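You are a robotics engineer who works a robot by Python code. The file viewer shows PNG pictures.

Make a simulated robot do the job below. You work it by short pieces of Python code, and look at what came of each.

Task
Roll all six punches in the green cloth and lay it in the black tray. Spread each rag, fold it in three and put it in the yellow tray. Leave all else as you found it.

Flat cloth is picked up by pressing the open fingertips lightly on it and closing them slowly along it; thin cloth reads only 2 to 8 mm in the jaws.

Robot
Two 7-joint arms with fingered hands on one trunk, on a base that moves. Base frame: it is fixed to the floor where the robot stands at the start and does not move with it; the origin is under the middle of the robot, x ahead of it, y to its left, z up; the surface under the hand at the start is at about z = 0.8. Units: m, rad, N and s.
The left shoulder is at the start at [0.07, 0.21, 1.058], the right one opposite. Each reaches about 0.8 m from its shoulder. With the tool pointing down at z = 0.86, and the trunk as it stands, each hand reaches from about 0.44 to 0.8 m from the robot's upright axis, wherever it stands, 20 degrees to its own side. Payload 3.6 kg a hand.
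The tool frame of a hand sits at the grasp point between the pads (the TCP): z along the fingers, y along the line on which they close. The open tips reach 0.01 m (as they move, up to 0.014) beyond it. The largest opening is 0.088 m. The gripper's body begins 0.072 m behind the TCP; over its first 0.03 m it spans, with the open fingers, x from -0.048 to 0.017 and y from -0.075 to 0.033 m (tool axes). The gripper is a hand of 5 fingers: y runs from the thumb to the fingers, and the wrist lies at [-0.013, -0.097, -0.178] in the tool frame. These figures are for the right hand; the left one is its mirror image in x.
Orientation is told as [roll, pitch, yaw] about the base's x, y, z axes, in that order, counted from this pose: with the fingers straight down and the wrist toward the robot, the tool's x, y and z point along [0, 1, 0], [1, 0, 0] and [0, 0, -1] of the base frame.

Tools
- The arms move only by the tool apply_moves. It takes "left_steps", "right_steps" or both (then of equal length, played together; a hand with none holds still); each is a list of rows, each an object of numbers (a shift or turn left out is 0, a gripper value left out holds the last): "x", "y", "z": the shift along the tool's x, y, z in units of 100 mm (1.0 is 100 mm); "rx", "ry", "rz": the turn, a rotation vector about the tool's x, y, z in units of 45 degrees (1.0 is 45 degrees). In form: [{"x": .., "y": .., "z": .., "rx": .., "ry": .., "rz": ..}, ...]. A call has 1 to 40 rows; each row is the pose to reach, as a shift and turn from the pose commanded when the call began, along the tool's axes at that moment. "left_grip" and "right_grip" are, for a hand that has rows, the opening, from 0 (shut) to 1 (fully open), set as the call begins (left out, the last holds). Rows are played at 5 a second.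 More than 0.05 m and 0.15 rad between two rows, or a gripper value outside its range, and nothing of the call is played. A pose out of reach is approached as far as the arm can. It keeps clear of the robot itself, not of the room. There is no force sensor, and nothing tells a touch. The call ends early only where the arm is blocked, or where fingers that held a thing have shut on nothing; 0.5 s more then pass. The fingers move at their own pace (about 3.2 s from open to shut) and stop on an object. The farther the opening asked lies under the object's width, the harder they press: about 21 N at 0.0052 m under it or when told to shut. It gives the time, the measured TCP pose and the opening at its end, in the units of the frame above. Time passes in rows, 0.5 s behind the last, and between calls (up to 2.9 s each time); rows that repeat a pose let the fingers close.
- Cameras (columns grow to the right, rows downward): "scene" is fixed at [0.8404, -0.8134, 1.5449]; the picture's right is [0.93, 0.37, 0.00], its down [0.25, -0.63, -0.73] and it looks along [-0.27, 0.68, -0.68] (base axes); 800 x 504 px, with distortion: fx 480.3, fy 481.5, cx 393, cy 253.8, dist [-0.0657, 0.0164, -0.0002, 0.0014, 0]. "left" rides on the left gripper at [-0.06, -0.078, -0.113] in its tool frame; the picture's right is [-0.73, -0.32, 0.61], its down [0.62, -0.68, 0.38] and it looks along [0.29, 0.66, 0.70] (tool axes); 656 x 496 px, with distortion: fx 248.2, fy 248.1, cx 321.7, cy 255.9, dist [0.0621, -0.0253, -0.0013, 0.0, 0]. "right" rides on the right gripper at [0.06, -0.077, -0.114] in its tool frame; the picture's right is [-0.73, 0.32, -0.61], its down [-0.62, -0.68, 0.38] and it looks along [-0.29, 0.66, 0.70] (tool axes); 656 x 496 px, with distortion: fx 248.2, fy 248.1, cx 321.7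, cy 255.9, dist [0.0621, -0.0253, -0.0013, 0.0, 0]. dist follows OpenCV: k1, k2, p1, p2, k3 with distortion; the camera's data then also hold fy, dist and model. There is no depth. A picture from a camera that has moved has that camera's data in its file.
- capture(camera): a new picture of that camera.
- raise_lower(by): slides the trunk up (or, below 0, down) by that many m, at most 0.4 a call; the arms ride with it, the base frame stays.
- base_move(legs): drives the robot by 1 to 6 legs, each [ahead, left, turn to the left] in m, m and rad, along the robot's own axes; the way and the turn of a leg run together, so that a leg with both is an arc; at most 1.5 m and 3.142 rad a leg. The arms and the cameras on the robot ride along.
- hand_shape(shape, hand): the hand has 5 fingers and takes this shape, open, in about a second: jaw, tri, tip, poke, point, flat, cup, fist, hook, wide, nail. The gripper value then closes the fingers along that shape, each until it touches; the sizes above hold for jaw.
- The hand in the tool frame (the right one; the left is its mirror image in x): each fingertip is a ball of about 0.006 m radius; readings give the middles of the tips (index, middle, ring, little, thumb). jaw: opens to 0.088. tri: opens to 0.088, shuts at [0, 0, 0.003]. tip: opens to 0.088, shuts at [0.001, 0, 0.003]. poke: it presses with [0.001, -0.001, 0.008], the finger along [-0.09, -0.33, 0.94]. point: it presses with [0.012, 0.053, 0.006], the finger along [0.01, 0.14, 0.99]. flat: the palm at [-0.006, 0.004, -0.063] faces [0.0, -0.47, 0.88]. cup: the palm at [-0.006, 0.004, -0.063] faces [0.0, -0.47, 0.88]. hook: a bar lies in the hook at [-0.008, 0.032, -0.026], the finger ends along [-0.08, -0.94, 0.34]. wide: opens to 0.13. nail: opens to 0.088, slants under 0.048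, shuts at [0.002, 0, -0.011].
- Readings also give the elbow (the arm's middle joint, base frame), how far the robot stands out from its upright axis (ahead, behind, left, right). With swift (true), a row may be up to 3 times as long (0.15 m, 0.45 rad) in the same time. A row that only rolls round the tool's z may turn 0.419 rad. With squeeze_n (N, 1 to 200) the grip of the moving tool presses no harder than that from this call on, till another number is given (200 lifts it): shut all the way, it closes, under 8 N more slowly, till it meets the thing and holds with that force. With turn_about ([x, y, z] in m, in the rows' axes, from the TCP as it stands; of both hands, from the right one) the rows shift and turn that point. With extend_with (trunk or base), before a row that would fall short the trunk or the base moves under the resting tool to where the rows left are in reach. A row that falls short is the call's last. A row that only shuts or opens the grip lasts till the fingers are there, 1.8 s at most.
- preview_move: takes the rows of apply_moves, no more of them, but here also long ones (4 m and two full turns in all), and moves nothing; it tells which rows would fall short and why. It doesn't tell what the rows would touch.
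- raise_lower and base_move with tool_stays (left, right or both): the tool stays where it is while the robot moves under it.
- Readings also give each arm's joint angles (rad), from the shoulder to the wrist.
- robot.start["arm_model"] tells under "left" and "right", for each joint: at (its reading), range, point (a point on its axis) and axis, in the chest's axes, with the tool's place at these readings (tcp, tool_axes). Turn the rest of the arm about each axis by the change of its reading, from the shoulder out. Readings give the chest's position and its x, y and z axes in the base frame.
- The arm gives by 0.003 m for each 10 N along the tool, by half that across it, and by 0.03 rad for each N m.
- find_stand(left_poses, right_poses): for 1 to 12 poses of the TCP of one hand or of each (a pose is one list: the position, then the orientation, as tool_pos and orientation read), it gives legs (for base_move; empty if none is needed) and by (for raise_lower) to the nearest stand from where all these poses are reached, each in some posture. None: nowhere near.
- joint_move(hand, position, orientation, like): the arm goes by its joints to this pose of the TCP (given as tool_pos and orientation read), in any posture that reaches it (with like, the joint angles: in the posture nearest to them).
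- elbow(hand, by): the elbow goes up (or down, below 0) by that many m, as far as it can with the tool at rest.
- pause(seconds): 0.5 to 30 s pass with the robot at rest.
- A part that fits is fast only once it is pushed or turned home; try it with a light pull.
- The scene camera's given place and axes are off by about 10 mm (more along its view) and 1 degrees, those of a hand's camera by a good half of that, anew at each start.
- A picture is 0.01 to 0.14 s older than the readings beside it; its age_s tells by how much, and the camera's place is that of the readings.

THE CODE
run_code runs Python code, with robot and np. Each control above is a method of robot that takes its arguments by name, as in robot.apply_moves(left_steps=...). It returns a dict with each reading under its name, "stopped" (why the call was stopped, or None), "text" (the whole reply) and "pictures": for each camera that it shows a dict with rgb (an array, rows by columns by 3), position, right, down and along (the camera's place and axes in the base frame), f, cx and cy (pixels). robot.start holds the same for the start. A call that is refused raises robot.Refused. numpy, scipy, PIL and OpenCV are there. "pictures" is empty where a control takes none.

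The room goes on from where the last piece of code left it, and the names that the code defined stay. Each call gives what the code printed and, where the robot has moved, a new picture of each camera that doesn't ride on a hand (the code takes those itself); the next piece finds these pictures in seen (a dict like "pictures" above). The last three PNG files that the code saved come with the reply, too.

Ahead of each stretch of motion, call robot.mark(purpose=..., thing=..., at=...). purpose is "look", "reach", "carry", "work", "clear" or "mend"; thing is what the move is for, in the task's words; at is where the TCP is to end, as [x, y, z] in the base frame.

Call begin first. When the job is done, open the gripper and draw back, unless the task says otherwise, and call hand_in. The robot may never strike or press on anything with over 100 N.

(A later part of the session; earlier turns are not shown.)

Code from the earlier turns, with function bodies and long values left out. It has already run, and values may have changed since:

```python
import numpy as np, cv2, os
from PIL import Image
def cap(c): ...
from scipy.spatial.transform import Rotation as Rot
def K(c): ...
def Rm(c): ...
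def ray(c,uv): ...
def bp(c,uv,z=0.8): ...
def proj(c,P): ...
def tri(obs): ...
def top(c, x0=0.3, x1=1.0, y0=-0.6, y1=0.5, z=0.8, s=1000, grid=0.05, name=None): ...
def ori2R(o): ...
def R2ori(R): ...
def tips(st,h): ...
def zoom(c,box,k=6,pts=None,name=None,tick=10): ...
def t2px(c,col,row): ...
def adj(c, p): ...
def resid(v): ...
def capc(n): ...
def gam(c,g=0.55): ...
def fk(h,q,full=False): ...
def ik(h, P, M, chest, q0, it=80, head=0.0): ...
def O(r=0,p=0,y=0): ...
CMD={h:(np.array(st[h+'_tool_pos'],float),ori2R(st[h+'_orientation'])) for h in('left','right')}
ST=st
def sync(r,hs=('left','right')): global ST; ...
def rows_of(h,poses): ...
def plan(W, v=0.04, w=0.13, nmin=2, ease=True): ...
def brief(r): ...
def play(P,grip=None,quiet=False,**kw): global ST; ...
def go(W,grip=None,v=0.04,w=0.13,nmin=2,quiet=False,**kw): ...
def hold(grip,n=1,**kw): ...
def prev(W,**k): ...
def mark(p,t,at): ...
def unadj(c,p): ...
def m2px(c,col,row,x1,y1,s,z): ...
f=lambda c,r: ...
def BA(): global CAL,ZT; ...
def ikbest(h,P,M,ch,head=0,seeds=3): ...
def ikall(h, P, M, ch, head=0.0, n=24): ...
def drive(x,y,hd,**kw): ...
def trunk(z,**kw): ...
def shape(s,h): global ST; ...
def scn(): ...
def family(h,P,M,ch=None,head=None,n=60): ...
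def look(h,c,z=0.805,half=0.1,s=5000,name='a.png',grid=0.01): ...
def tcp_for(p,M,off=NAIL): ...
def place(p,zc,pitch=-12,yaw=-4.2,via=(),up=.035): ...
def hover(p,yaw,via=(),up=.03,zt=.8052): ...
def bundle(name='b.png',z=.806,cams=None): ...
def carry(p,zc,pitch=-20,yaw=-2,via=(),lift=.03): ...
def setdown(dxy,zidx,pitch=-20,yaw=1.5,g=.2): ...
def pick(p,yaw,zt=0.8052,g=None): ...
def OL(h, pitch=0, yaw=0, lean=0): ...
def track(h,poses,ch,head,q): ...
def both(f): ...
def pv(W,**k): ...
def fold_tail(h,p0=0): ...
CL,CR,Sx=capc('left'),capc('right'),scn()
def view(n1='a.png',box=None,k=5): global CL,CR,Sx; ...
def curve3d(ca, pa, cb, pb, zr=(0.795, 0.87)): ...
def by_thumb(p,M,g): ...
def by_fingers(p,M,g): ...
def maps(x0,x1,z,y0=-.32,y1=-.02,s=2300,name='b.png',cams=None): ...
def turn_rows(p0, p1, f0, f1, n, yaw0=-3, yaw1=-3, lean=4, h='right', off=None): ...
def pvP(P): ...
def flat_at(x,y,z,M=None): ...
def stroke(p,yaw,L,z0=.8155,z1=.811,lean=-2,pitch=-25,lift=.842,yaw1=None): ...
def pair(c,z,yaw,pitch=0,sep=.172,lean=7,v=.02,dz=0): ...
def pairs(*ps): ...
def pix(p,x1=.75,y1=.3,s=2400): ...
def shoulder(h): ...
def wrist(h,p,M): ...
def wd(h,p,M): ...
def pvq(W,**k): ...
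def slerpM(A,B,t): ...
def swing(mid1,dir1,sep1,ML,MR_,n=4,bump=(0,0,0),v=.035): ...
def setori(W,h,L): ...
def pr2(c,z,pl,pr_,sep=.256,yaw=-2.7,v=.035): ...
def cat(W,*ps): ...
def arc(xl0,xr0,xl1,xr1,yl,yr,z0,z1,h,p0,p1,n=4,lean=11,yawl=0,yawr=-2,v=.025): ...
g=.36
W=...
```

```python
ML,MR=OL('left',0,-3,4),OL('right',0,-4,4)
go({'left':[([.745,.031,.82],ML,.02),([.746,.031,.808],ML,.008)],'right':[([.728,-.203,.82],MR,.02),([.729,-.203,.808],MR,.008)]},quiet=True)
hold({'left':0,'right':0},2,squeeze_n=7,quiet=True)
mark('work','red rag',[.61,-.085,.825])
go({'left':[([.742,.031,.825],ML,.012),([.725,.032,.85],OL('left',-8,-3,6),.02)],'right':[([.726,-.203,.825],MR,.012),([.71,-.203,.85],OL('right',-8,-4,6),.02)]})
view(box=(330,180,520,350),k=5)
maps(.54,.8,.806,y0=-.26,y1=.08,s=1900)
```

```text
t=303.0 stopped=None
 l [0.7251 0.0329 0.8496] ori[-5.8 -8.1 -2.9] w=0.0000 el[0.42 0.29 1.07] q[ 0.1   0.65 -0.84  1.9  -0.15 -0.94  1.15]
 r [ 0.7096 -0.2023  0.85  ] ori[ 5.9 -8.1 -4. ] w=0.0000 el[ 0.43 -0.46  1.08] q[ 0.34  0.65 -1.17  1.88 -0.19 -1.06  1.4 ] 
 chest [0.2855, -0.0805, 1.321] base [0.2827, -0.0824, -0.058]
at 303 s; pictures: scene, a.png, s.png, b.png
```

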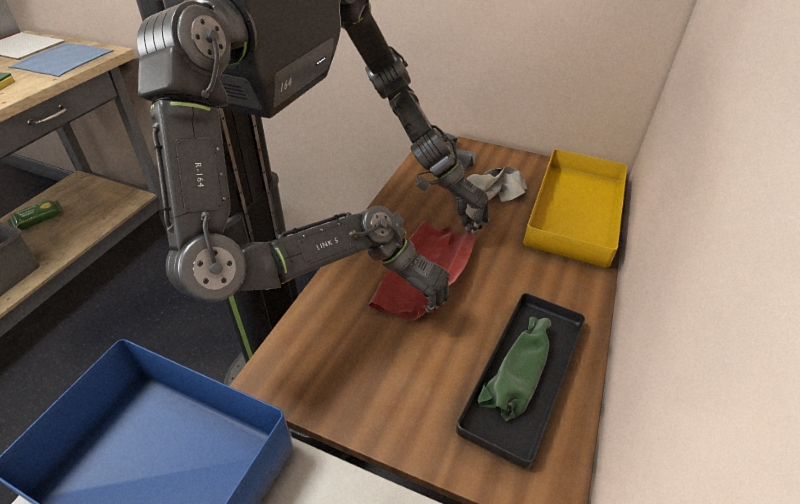

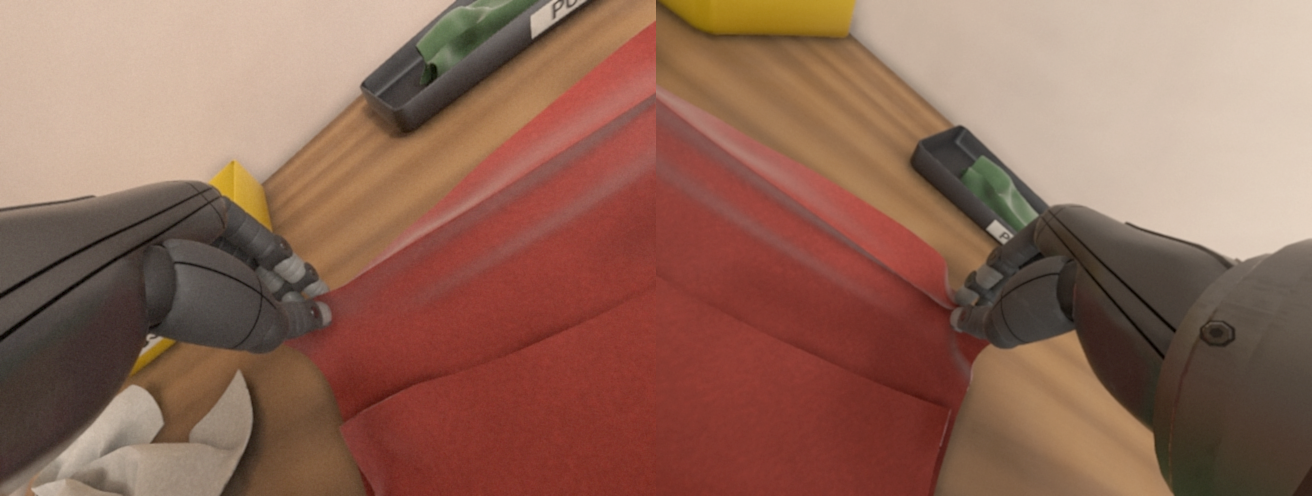

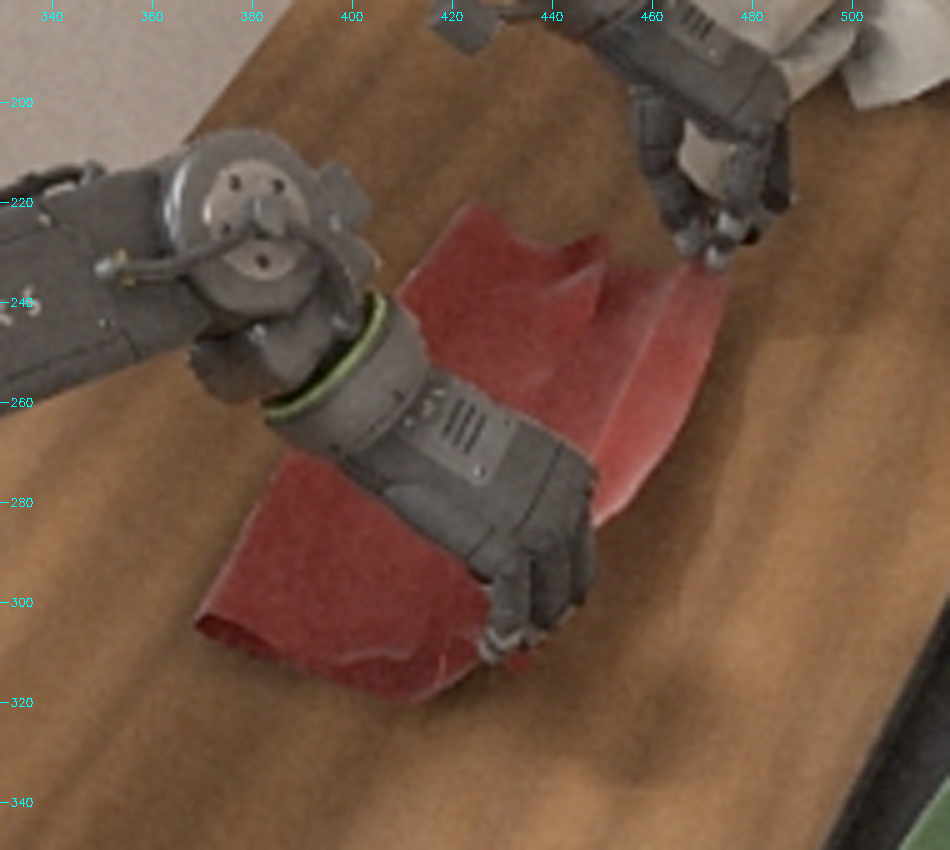

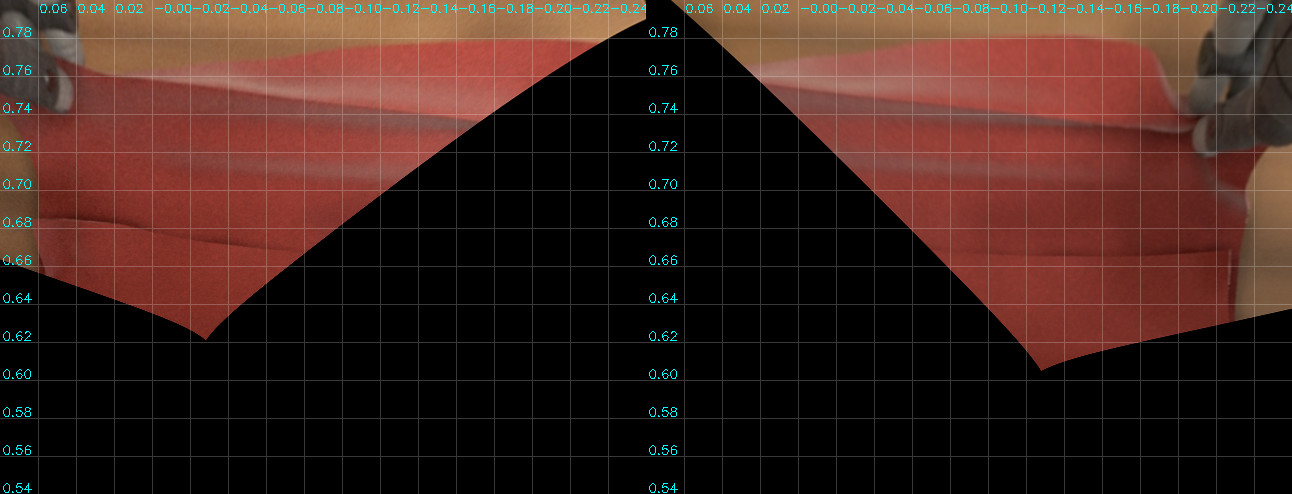

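```python
W={'left':[([.69,.034,.864],OL('left',-18,-3,8),.025),([.648,.036,.852],OL('left',-27,-3,8),.025),([.622,.038,.826],OL('left',-34,-3,8),.02)],
   'right':[([.674,-.201,.863],OL('right',-18,-4,8),.025),([.632,-.199,.852],OL('right',-27,-4,8),.025),([.607,-.198,.826],OL('right',-34,-4,8),.02)]}
if pv(W):
    go(W)
    view(box=(330,180,520,350),k=5)
    Image.fromarray(top(gam(Sx,.8),.5,.78,-.28,.12,z=.81,s=2200,grid=.02)).save('b.png')
```

```text
7 ['every row is in reach']
t=306.7 stopped=None
 l [0.6216 0.0387 0.8262] ori[ -8.4 -33.9  -2.7] w=0.0000 el[0.29 0.28 1.07] q[-0.41  0.57 -0.73  1.82 -1.47 -0.68  2.  ]
 r [ 0.6065 -0.1983  0.8255] ori[  8.2 -34.   -4.2] w=0.0000 el[ 0.33 -0.46  1.06] q[-0.04  0.65 -1.27  1.79 -1.25 -1.08  2.01] 
 chest [0.2836, -0.0805, 1.3211] base [0.2827, -0.0824, -0.058]
at 307 s; pictures: scene, a.png, s.png, b.png
```

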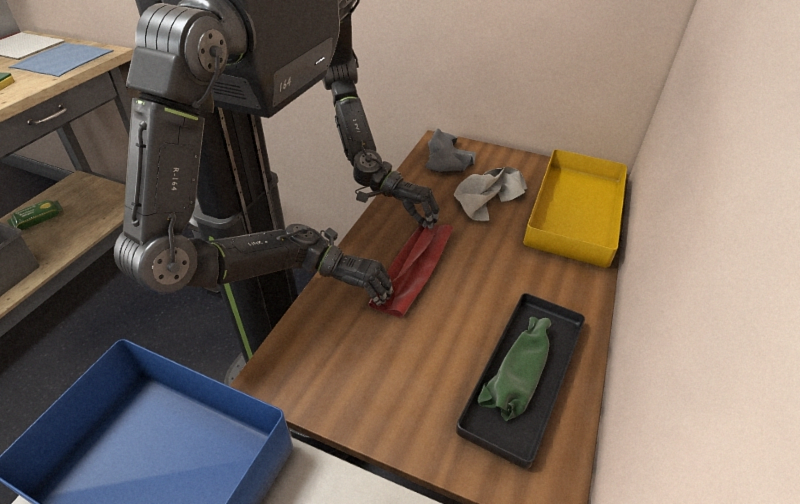

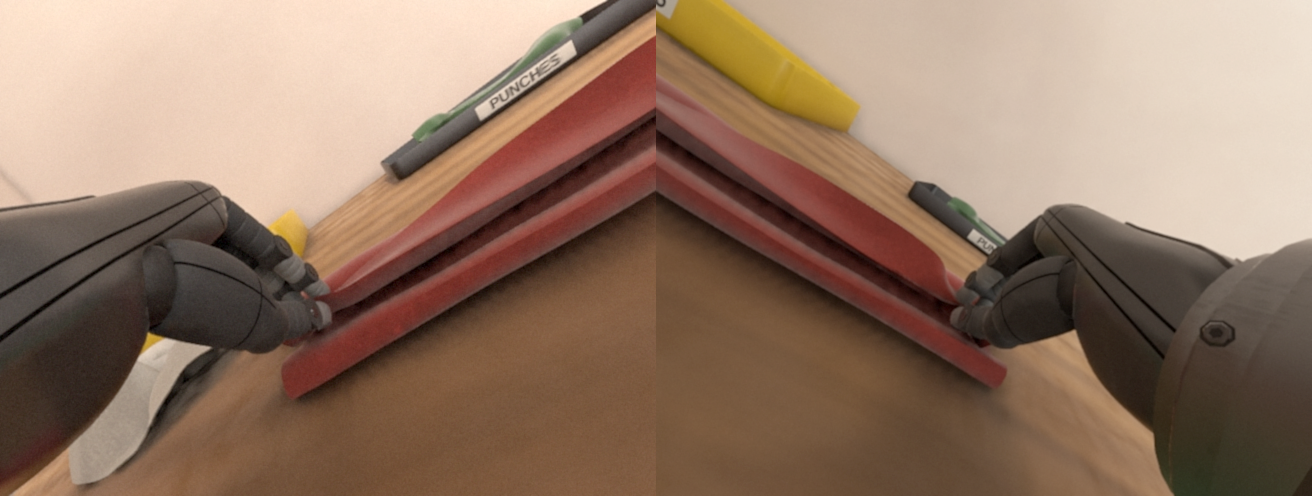

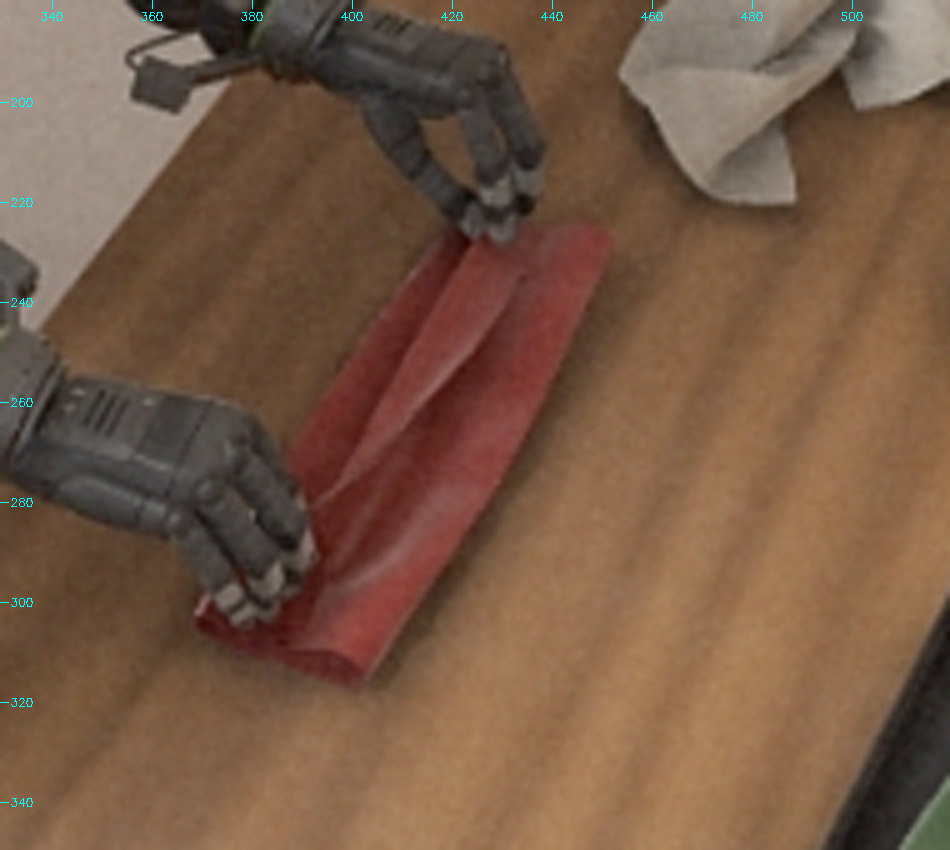

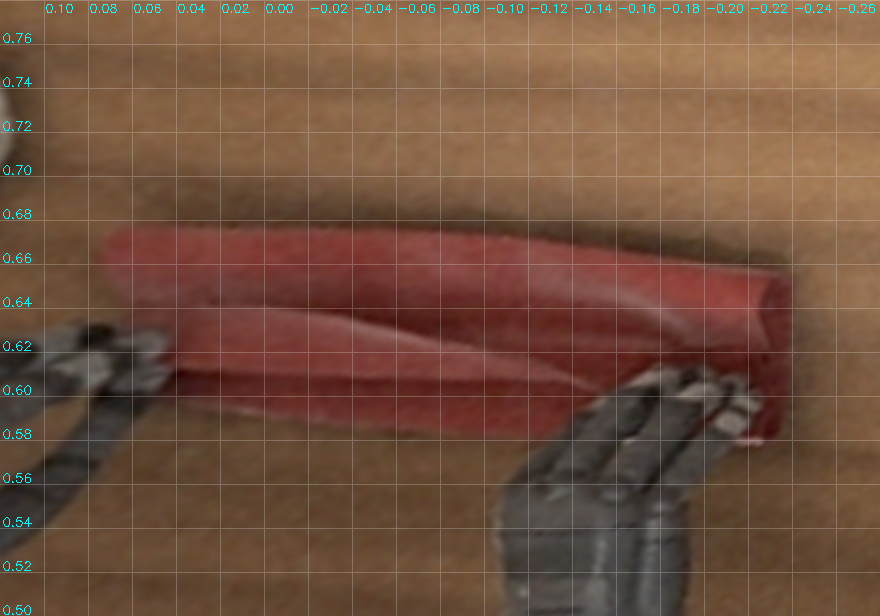

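```python
mark('clear','red rag',[.61,-.08,.836])
g=.42
W={'left':[([.622,.038,.832],OL('left',-24,-3,7),.008),([.622,.037,.836],OL('left',-8,-3,6),.008)],
   'right':[([.607,-.198,.832],OL('right',-24,-4,7),.008),([.607,-.198,.836],OL('right',-8,-4,6),.008)]}
go(W,grip={'left':g,'right':g},w=.08)
view(box=(330,180,520,350),k=5)
maps(.54,.72,.812,y0=-.26,y1=.08,s=1900)
```

```text
t=308.6 stopped=None
 l [0.6217 0.0376 0.8357] ori[-6.3 -8.  -2.8] w=0.0371 el[0.33 0.3  1.07] q[-0.24  0.67 -0.77  2.07 -0.42 -0.92  1.24]
 r [ 0.6067 -0.1976  0.8355] ori[ 5.9 -8.1 -4. ] w=0.0371 el[ 0.36 -0.48  1.07] q[ 0.09  0.71 -1.2   2.04 -0.46 -1.13  1.51] 
 chest [0.2843, -0.0805, 1.321] base [0.2827, -0.0824, -0.058]
at 309 s; pictures: scene, a.png, s.png, b.png
```

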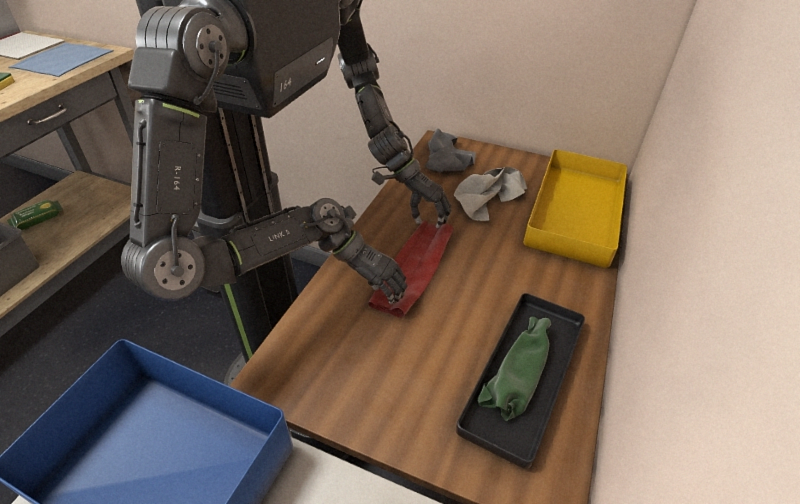

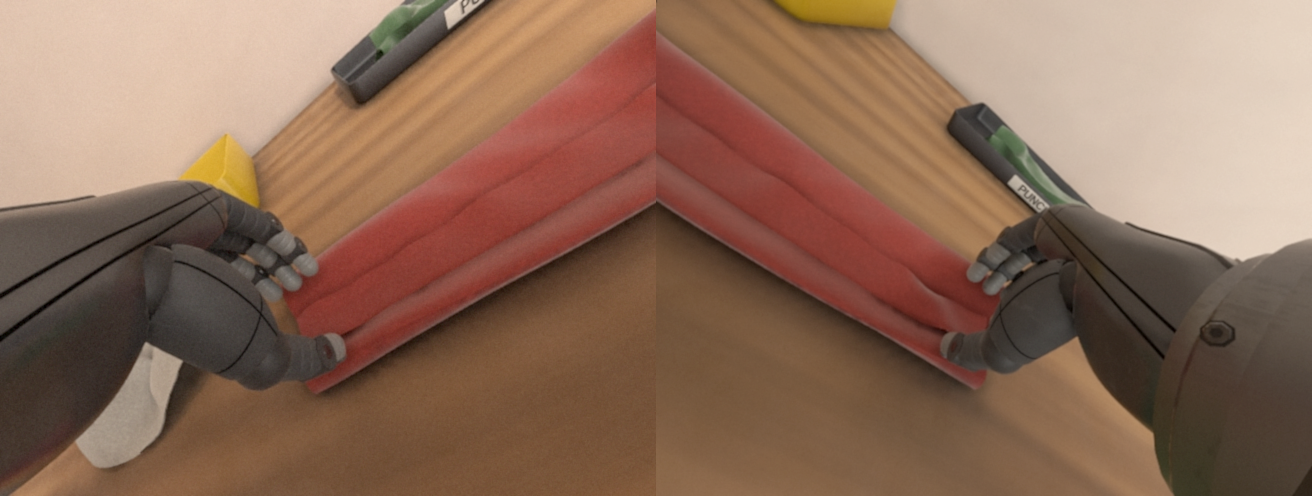

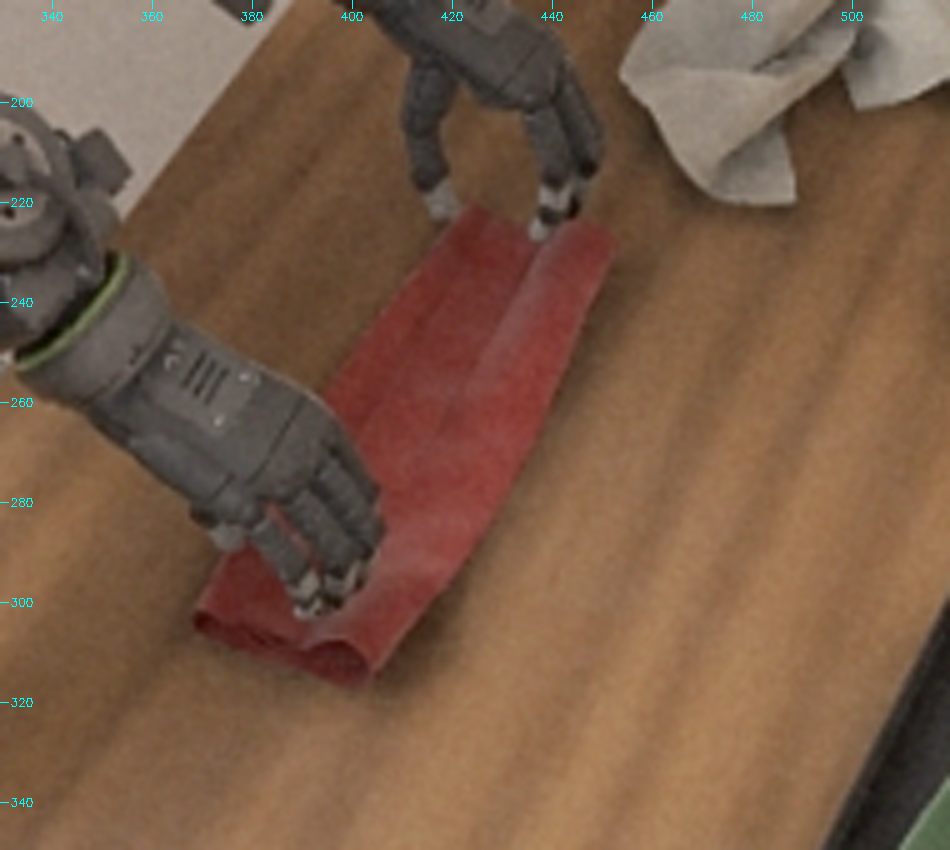

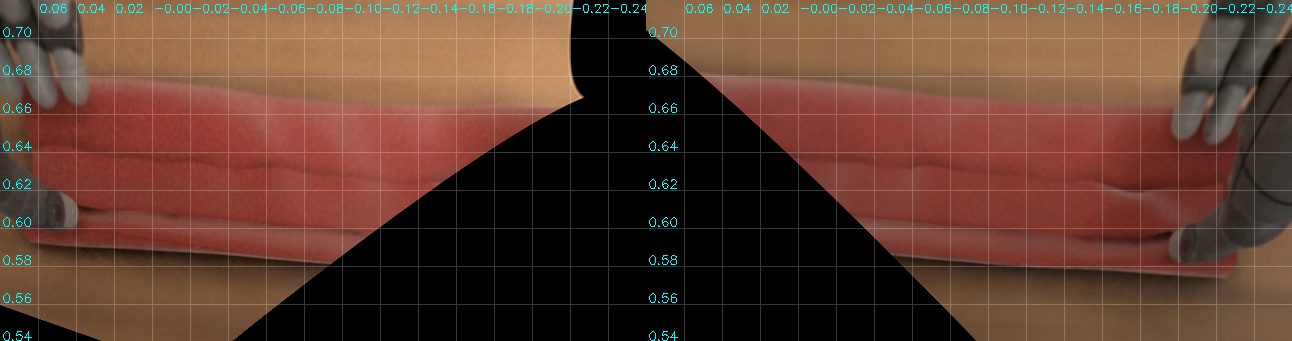

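```python
ML,MR=OL('left',10,-4,4),OL('right',10,-4,4)
mark('reach','red rag',[.662,-.084,.811])
W={'left':[([.65,.033,.845],OL('left',2,-4,5),.025),([.671,.03,.835],ML,.02),([.671,.03,.811],ML,.01)],
   'right':[([.633,-.198,.845],OL('right',2,-4,5),.025),([.653,-.198,.835],MR,.02),([.653,-.198,.811],MR,.01)]}
go(W,grip={'left':.33,'right':.33})
view(box=(330,180,520,350),k=5)
```

```text
t=310.5 stopped=None
 l [0.6723 0.0309 0.8125] ori[-4.   9.8 -4. ] w=0.0290 el[0.42 0.28 1.06] q[ 0.1   0.6  -0.83  1.86  0.13 -1.12  0.96]
 r [ 0.6534 -0.1975  0.8125] ori[ 4.1  9.6 -4.1] w=0.0296 el[ 0.43 -0.45  1.07] q[ 0.31  0.61 -1.15  1.84  0.1  -1.17  1.25] 
 chest [0.2841, -0.0804, 1.3209] base [0.2827, -0.0824, -0.058]
at 311 s; pictures: scene, a.png, s.png
```

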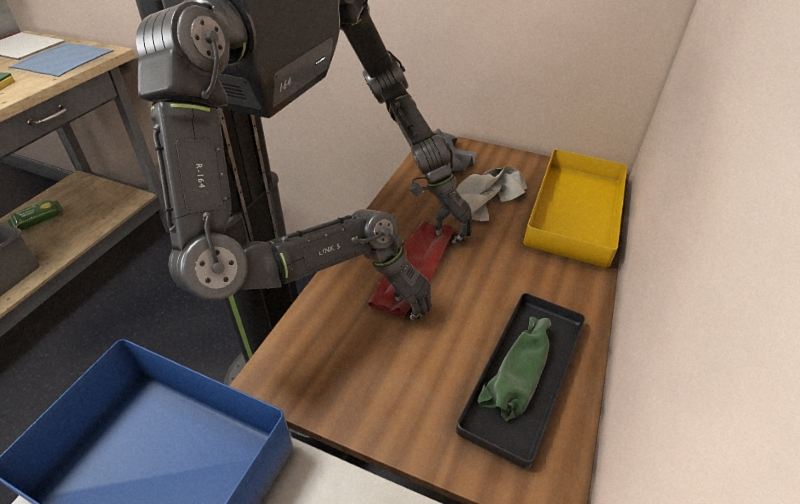

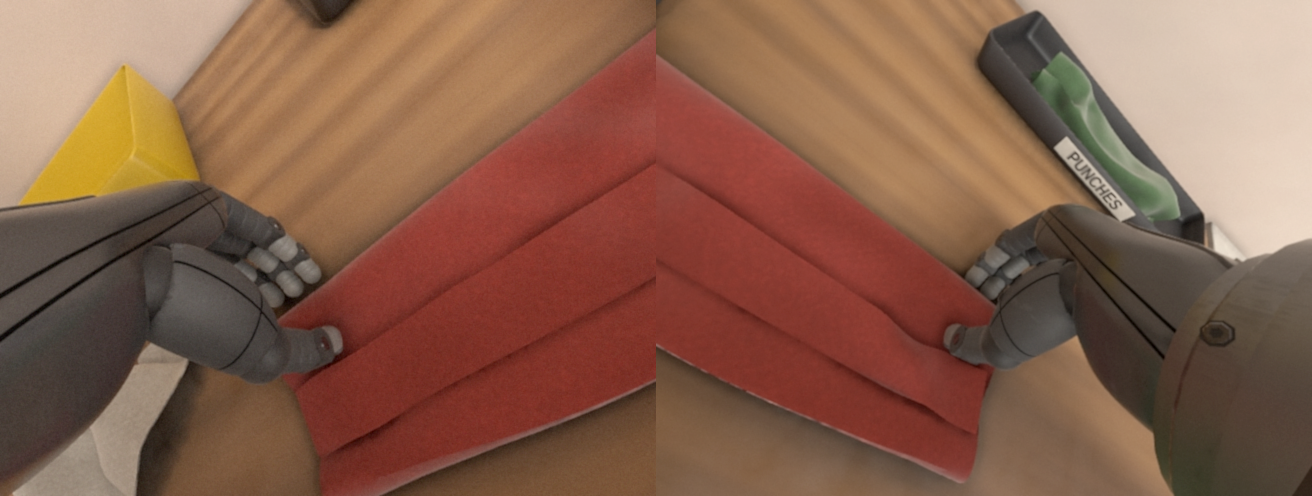

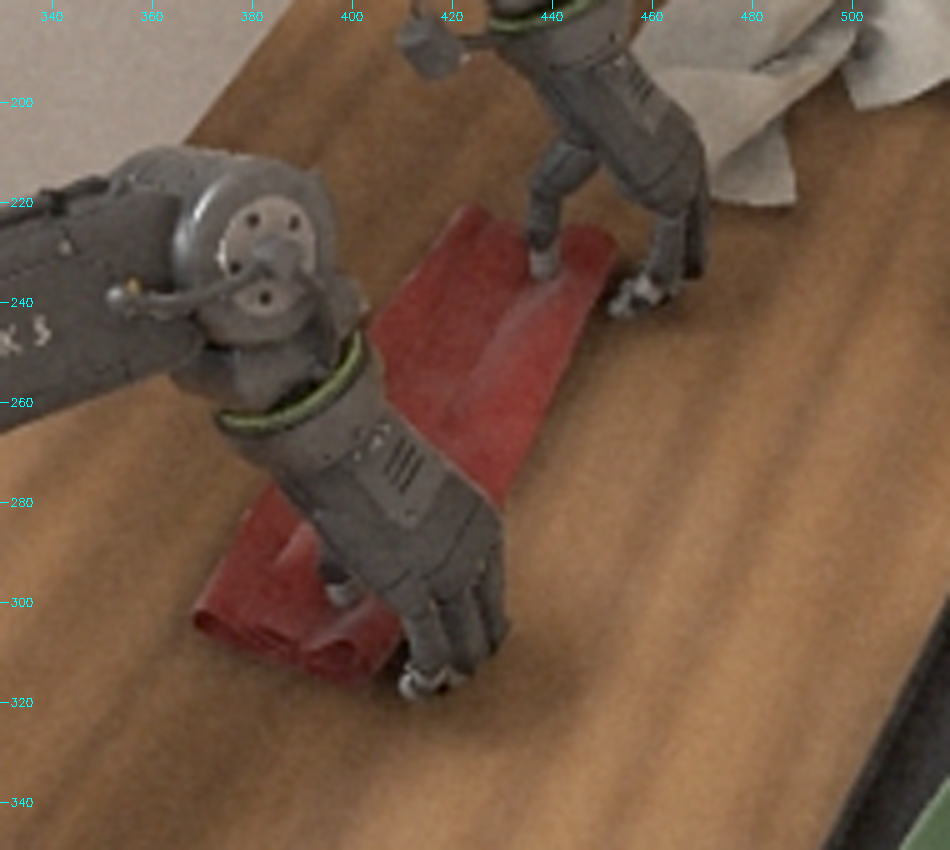

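```python
hold({'left':0,'right':0},2,squeeze_n=9)
mark('carry','red rag',[.955,.26,.83])
W={'left':[([.668,.031,.83],OL('left',8,-4,5),.012),([.655,.032,.87],OL('left',3,-4,6),.02),([.65,.032,.92],OL('left',0,-4,7),.025)],
   'right':[([.65,-.199,.83],OL('right',8,-4,5),.012),([.637,-.2,.87],OL('right',3,-4,6),.02),([.632,-.2,.92],OL('right',0,-4,7),.025)]}
go(W)
view(box=(330,180,520,350),k=5)
```

```text
t=312.9 stopped=None
 l [0.6708 0.0302 0.8126] ori[-4.1 10.1 -4. ] w=0.0000 el[0.42 0.28 1.06] q[ 0.1   0.6  -0.83  1.86  0.14 -1.12  0.96]
 r [ 0.6529 -0.1976  0.8121] ori[ 4.2  9.9 -4. ] w=0.0000 el[ 0.43 -0.45  1.07] q[ 0.31  0.61 -1.15  1.84  0.11 -1.17  1.25] 
 chest [0.2837, -0.0808, 1.3208] base [0.2827, -0.0824, -0.058]
t=314.9 stopped=None
 l [0.6503 0.0328 0.9196] ori[-7.2 -0.1 -4.1] w=0.0000 el[0.39 0.32 1.08] q[-0.02  0.74 -0.74  2.29  0.03 -1.24  1.04]
 r [ 0.6321 -0.1997  0.9198] ori[ 7.1 -0.2 -3.9] w=0.0000 el[ 0.4  -0.49  1.09] q[ 0.26  0.76 -1.1   2.28 -0.03 -1.36  1.32] 
 chest [0.2848, -0.0806, 1.3208] base [0.2827, -0.0824, -0.058]
at 315 s; pictures: scene, a.png, s.png
```

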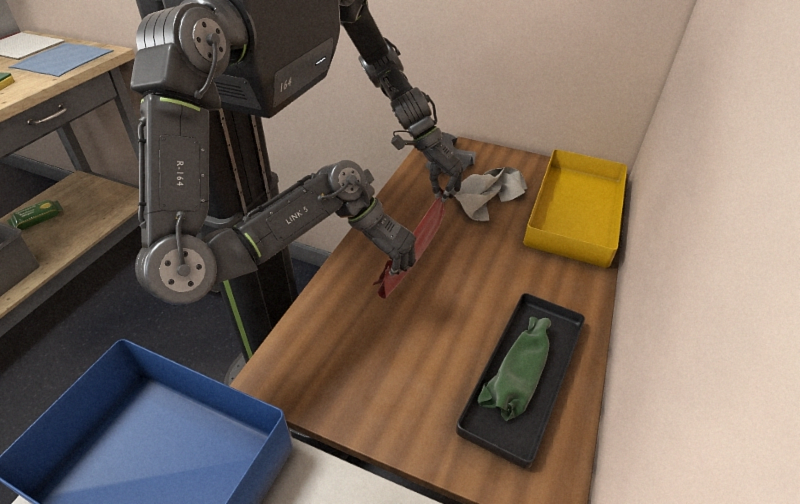

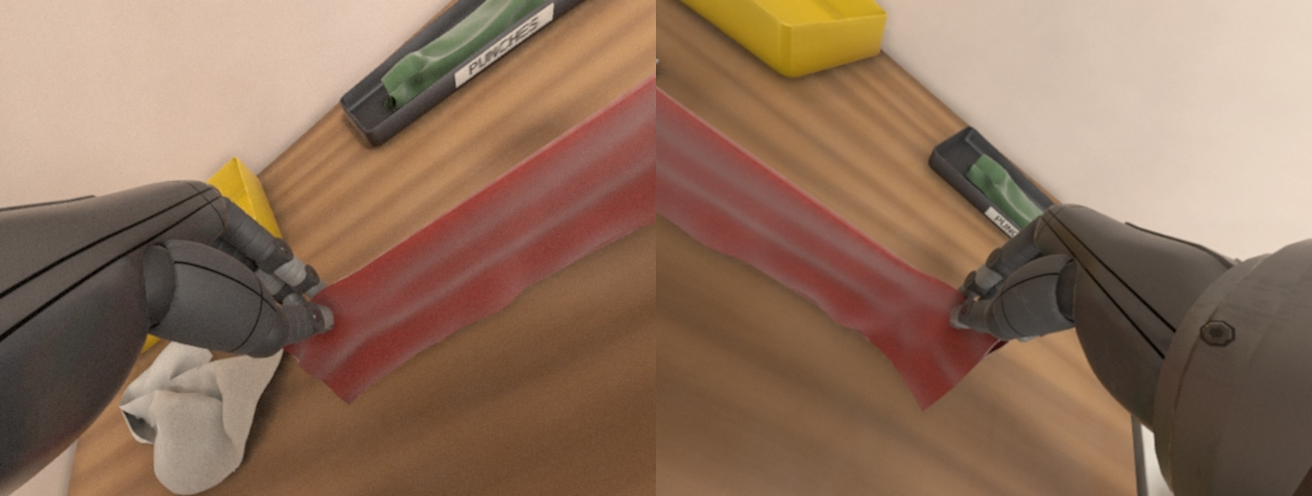

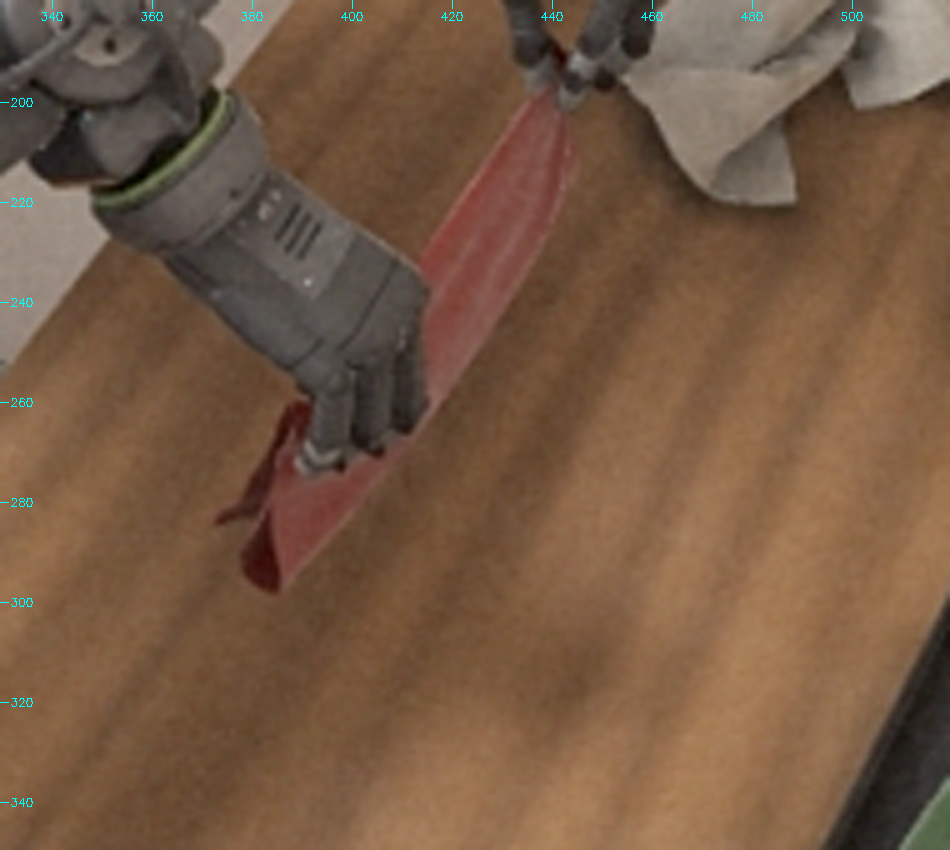

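```python
zoom(gam(Sx,.9),(510,140,640,275),7,name='s.png',tick=10)
zoom(gam(CR,.9),(0,0,260,100),4,name='a.png',tick=20)
import inspect
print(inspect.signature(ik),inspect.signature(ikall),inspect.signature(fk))
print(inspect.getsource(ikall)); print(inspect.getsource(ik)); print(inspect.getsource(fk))
```

```text
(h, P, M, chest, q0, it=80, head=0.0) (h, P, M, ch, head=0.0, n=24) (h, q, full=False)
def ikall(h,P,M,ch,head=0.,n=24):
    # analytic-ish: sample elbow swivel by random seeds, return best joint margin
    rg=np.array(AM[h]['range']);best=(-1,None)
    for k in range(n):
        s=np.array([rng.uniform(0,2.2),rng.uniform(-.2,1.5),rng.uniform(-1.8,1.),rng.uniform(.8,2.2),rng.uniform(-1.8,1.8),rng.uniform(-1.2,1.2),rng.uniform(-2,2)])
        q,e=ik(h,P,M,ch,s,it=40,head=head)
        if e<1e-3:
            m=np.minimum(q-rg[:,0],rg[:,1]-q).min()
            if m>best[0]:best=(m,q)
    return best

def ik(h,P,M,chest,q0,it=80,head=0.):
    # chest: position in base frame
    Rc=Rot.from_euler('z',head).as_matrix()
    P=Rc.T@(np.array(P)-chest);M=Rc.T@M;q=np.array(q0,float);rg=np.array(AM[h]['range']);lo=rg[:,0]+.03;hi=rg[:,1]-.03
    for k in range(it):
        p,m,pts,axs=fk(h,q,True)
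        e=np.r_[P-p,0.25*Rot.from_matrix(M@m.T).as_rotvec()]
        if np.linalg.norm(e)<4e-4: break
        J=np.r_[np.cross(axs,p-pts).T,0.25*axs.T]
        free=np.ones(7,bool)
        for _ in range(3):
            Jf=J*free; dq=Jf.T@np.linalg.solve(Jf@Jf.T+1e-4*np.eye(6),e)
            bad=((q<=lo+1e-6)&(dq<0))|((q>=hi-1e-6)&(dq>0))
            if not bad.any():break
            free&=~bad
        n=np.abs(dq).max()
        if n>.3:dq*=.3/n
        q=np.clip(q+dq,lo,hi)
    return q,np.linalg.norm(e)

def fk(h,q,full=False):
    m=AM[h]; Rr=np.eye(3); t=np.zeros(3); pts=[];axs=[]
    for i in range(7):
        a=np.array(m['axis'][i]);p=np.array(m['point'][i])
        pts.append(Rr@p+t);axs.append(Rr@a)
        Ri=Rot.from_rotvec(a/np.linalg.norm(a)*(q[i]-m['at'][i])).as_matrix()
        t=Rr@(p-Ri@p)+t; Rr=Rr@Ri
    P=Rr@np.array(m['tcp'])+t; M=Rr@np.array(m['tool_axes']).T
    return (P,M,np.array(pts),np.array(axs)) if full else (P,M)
at 315 s; pictures: s.png, a.png
```

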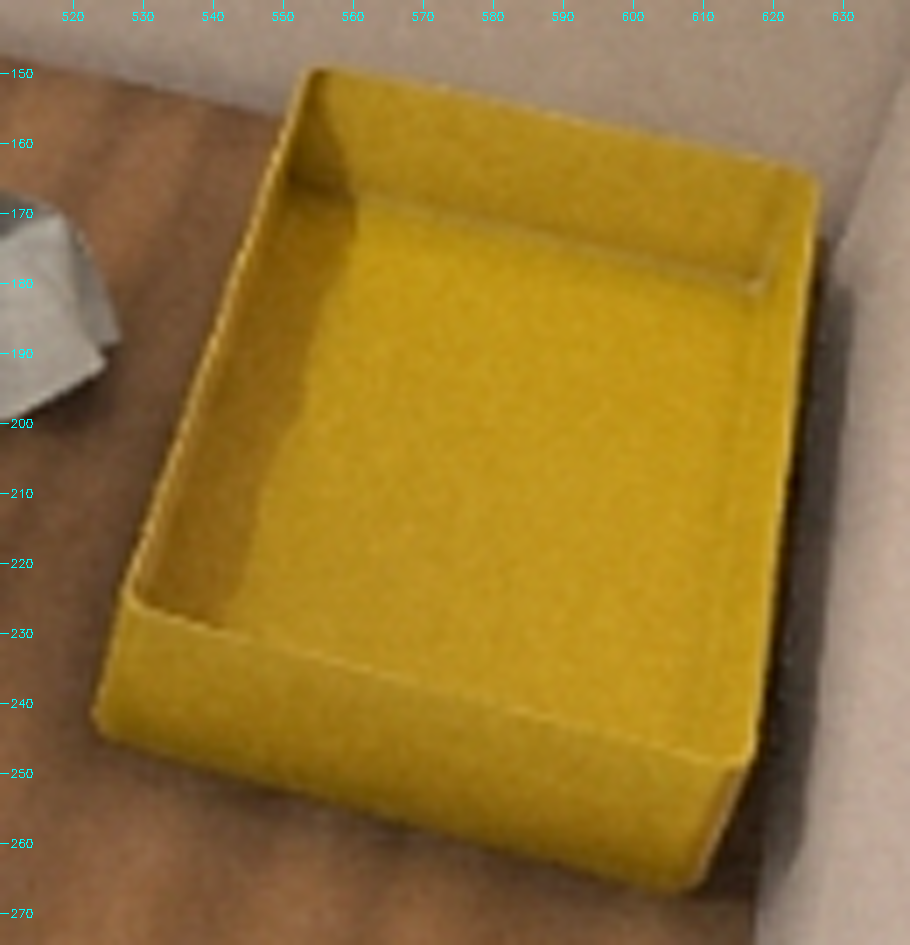

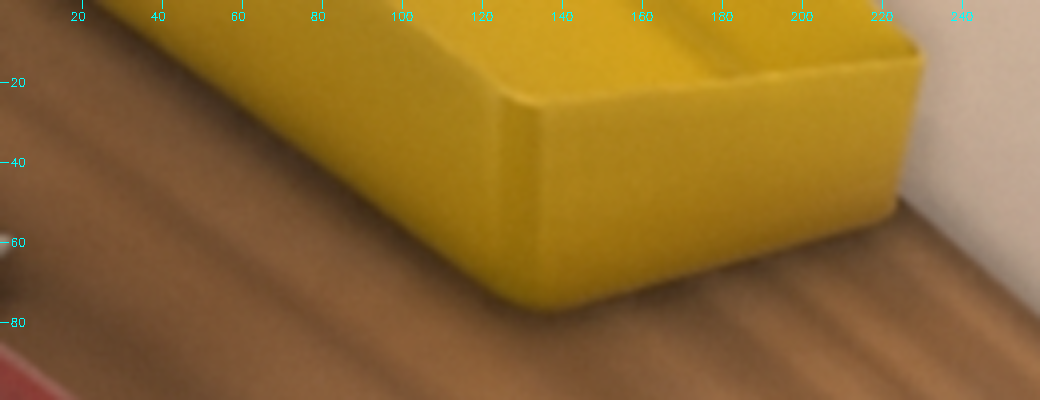

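```python
a=tri([(Sx,(528.5,225.5)),(CR,(129,25))]);b=tri([(Sx,(616.5,248.5)),(CR,(229,14))]);print(a,b)
zr=(a[0][2]+b[0][2])/2
for uv in [(528,226),(617,249),(626.5,165),(553.5,149)]: print(bp(Sx,uv,zr))
for uv in [(618,181.5),(550,165)]: print('floor',bp(Sx,uv,.804))
print('foot',bp(Sx,(523,244),.8),bp(Sx,(609,267.5),.8))
q=np.array(ST['left_joint angles']);P_,M_,pts,axs=fk('left',q,True);print(pts, np.linalg.norm(pts[3]-pts[1]),np.linalg.norm(pts[5]-pts[3]))
def elb(h,P,M,base,hd,cz,q0=None):
    ch=np.array([base[0],base[1],cz]);q0=np.array(ST[h+'_joint angles']) if q0 is None else q0
    q,e=ik(h,P,M,ch,q0,head=np.radians(hd));pts=fk(h,q,True)[2];Rc=Rot.from_euler('z',hd,degrees=True).as_matrix()
    return np.round(q,2),round(float(e),4),np.round(ch+Rc@pts[3],2)
for base,hd,cz in [((.36,0.0),10,1.25),((.37,.02),15,1.25),((.38,.03),15,1.32),((.38,.03),10,1.2),((.35,.05),20,1.2)]:
    print(base,hd,cz)
    for h,P in (('left',[.97,.375,.822]),('right',[.96,.145,.822]),('left',[.90,.375,.95]),('right',[.89,.145,.95])):
        print('  ',h,elb(h,np.array(P),OL(h,0,-2,3),base,hd,cz))
```

```text
(array([0.848 , 0.0772, 0.8579]), [array([-0.1,  0.4]), array([-0.5, -1.1])]) (array([1.0427, 0.0702, 0.8558]), [array([-0.2,  0.7]), array([-0.4, -1.4])])
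[0.8472 0.0778 0.8569]
[1.0439 0.07   0.8569]
[1.0614 0.4387 0.8569]
[0.8633 0.4474 0.8569]
floor [1.0553 0.4345 0.804 ]
floor [0.8652 0.4482 0.804 ]
foot [0.8464 0.0796 0.8   ] [1.0441 0.0702 0.8   ]
[[ 0.0671  0.1429  0.0003]
 [ 0.067   0.2108  0.0003]
 [ 0.0657  0.273  -0.0676]
 [ 0.0838  0.4035 -0.2395]
 [ 0.1495  0.3325 -0.2521]
 [ 0.26    0.1703 -0.2253]
 [ 0.2933  0.1643 -0.2687]] 0.3081365163321629 0.29262492648138577
(0.36, 0.0) 10 1.25
   left (array([ 0.85,  0.46, -0.82,  0.78,  0.98, -0.72, -0.1 ]), 0.0, array([0.59, 0.37, 1.08]))
   right (array([ 0.84, -0.11, -1.04,  0.82,  0.09, -1.09,  1.19]), 0.0002, array([ 0.68, -0.1 ,  1.06]))
   left (array([ 0.71,  0.79, -0.66,  1.55,  0.89, -1.11,  0.26]), 0.0, array([0.52, 0.45, 1.09]))
   right (array([ 1.41,  0.14, -1.76,  1.5 ,  0.76, -1.37,  1.77]), 0.0003, array([ 0.76, -0.16,  1.2 ]))
(0.37, 0.02) 15 1.25
   left (array([ 0.88,  0.33, -0.86,  0.77,  0.91, -0.73, -0.06]), 0.0, array([0.59, 0.38, 1.08]))
   right (array([ 0.75,  0.11, -1.01,  1.13,  0.09, -1.21,  1.24]), 0.0001, array([ 0.7 , -0.12,  1.04]))
   left (array([ 0.76,  0.66, -0.71,  1.54,  0.82, -1.15,  0.27]), 0.0, array([0.52, 0.46, 1.08]))
   right (array([ 1.51,  0.3 , -1.89,  1.7 ,  0.8 , -1.36,  1.92]), 0.0001, array([ 0.8 , -0.15,  1.22]))
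(0.38, 0.03) 15 1.32
   left (array([ 0.9 ,  0.16, -0.89,  0.33,  1.16, -0.5 , -0.4 ]), 0.0003, array([0.63, 0.34, 1.14]))
   right (array([ 0.69,  0.06, -1.04,  0.93,  0.01, -1.02,  1.3 ]), 0.0, array([ 0.7 , -0.1 ,  1.09]))
   left (array([ 0.66,  0.64, -0.78,  1.48,  0.76, -0.99,  0.29]), 0.0002, array([0.52, 0.46, 1.13]))
   right (array([ 1.31,  0.31, -1.87,  1.64,  0.61, -1.34,  1.93]), 0.0, array([ 0.8 , -0.15,  1.24]))
(0.38, 0.03) 10 1.2
   left (array([ 0.77,  0.57, -0.77,  1.19,  0.81, -0.91,  0.18]), 0.0001, array([0.58, 0.43, 1.02]))
   right (array([ 0.91,  0.13, -1.22,  1.25,  0.28, -1.31,  1.32]), 0.0, array([ 0.73, -0.13,  1.02]))
   left (array([ 0.71,  0.81, -0.6 ,  1.75,  0.87, -1.27,  0.38]), 0.0, array([0.54, 0.49, 1.05]))
   right (array([ 1.64,  0.23, -1.89,  1.73,  0.93, -1.36,  1.89]), 0.0, array([ 0.79, -0.15,  1.21]))
(0.35, 0.05) 20 1.2
   left (array([ 1.  ,  0.14, -0.84,  0.67,  0.83, -0.82, -0.04]), 0.0002, array([0.59, 0.38, 1.05]))
   right (array([ 0.81,  0.38, -1.04,  1.39,  0.26, -1.34,  1.27]), 0.0001, array([ 0.73, -0.13,  1.01]))
   left (array([ 0.92,  0.43, -0.74,  1.45,  0.77, -1.29,  0.26]), 0.0, array([0.53, 0.46, 1.04]))
   right (array([ 1.67,  0.53, -1.93,  1.86,  0.9 , -1.36,  1.9 ]), 0.0, array([ 0.79, -0.15,  1.22]))
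at 315 s; pictures: none, as the robot has not moved
```

```python
TY=-2.4
def relpose(P,M,base,hd,dz=0):
    # pose that, after the base goes to (base,hd) and the trunk moves by dz, ends at P,M
    bx,by,bh=ST['robot x, y, heading'];Rz=Rot.from_euler('z',bh-np.radians(hd)).as_matrix()
    return np.array([bx,by,-dz])+Rz@(np.array(P)-[base[0],base[1],0]),Rz@M
BT,HT=(.38,-.02),12
sep=np.linalg.norm(CMD['left'][0]-CMD['right'][0]);print(sep)
hov=pr2((.90,.261),.965,(0,TY,4),(0,TY,4),sep=sep,yaw=TY)
E={h:relpose(hov[h][0],hov[h][1],BT,HT,-.1)+(.04,) for h in hov}
print(E)
mid=pr2((.73,-.04),.99,(0,-9,6),(0,-9,6),sep=sep,yaw=-9,v=.04)
W=cat({},mid,E)
if pv(W):
    go(W)
    el=np.array(ST['left_elbow']);bx,by,bh=ST['robot x, y, heading']
    print('elbow after drive',Rot.from_euler('z',np.radians(HT)-bh).apply(el-[bx,by,0])+[*BT,0])
    view(box=(430,120,640,330),k=4)
```

```text
0.23269722817429522
{'left': (array([0.8939, 0.162 , 1.065 ]), array([[ 0.3037,  0.9525, -0.0212],
       [ 0.9502, -0.3044, -0.0664],
       [-0.0698,  0.    , -0.9976]]), 0.04), 'right': (array([ 0.8231, -0.0596,  1.065 ]), array([[ 0.3037,  0.9525,  0.0212],
       [ 0.9502, -0.3044,  0.0664],
       [ 0.0698,  0.    , -0.9976]]), 0.04)}
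9 ['every row is in reach']
t=319.2 stopped=None
 l [0.8939 0.163  1.0654] ori[ -4.2  -0.1 -17.7] w=0.0000 el[0.54 0.33 1.17] q[ 0.73  0.81 -0.56  1.61  0.96 -1.22  0.21]
 r [ 0.8219 -0.0592  1.0644] ori[  4.   -0.1 -17.8] w=0.0000 el[ 0.65 -0.32  1.36] q[ 1.72  0.1  -2.    1.63  1.02 -1.28  1.99] 
 chest [0.2873, -0.0792, 1.3209] base [0.2827, -0.0824, -0.058]
elbow after drive [0.5241 0.4429 1.171 ]
at 319 s; pictures: scene, a.png, s.png
```

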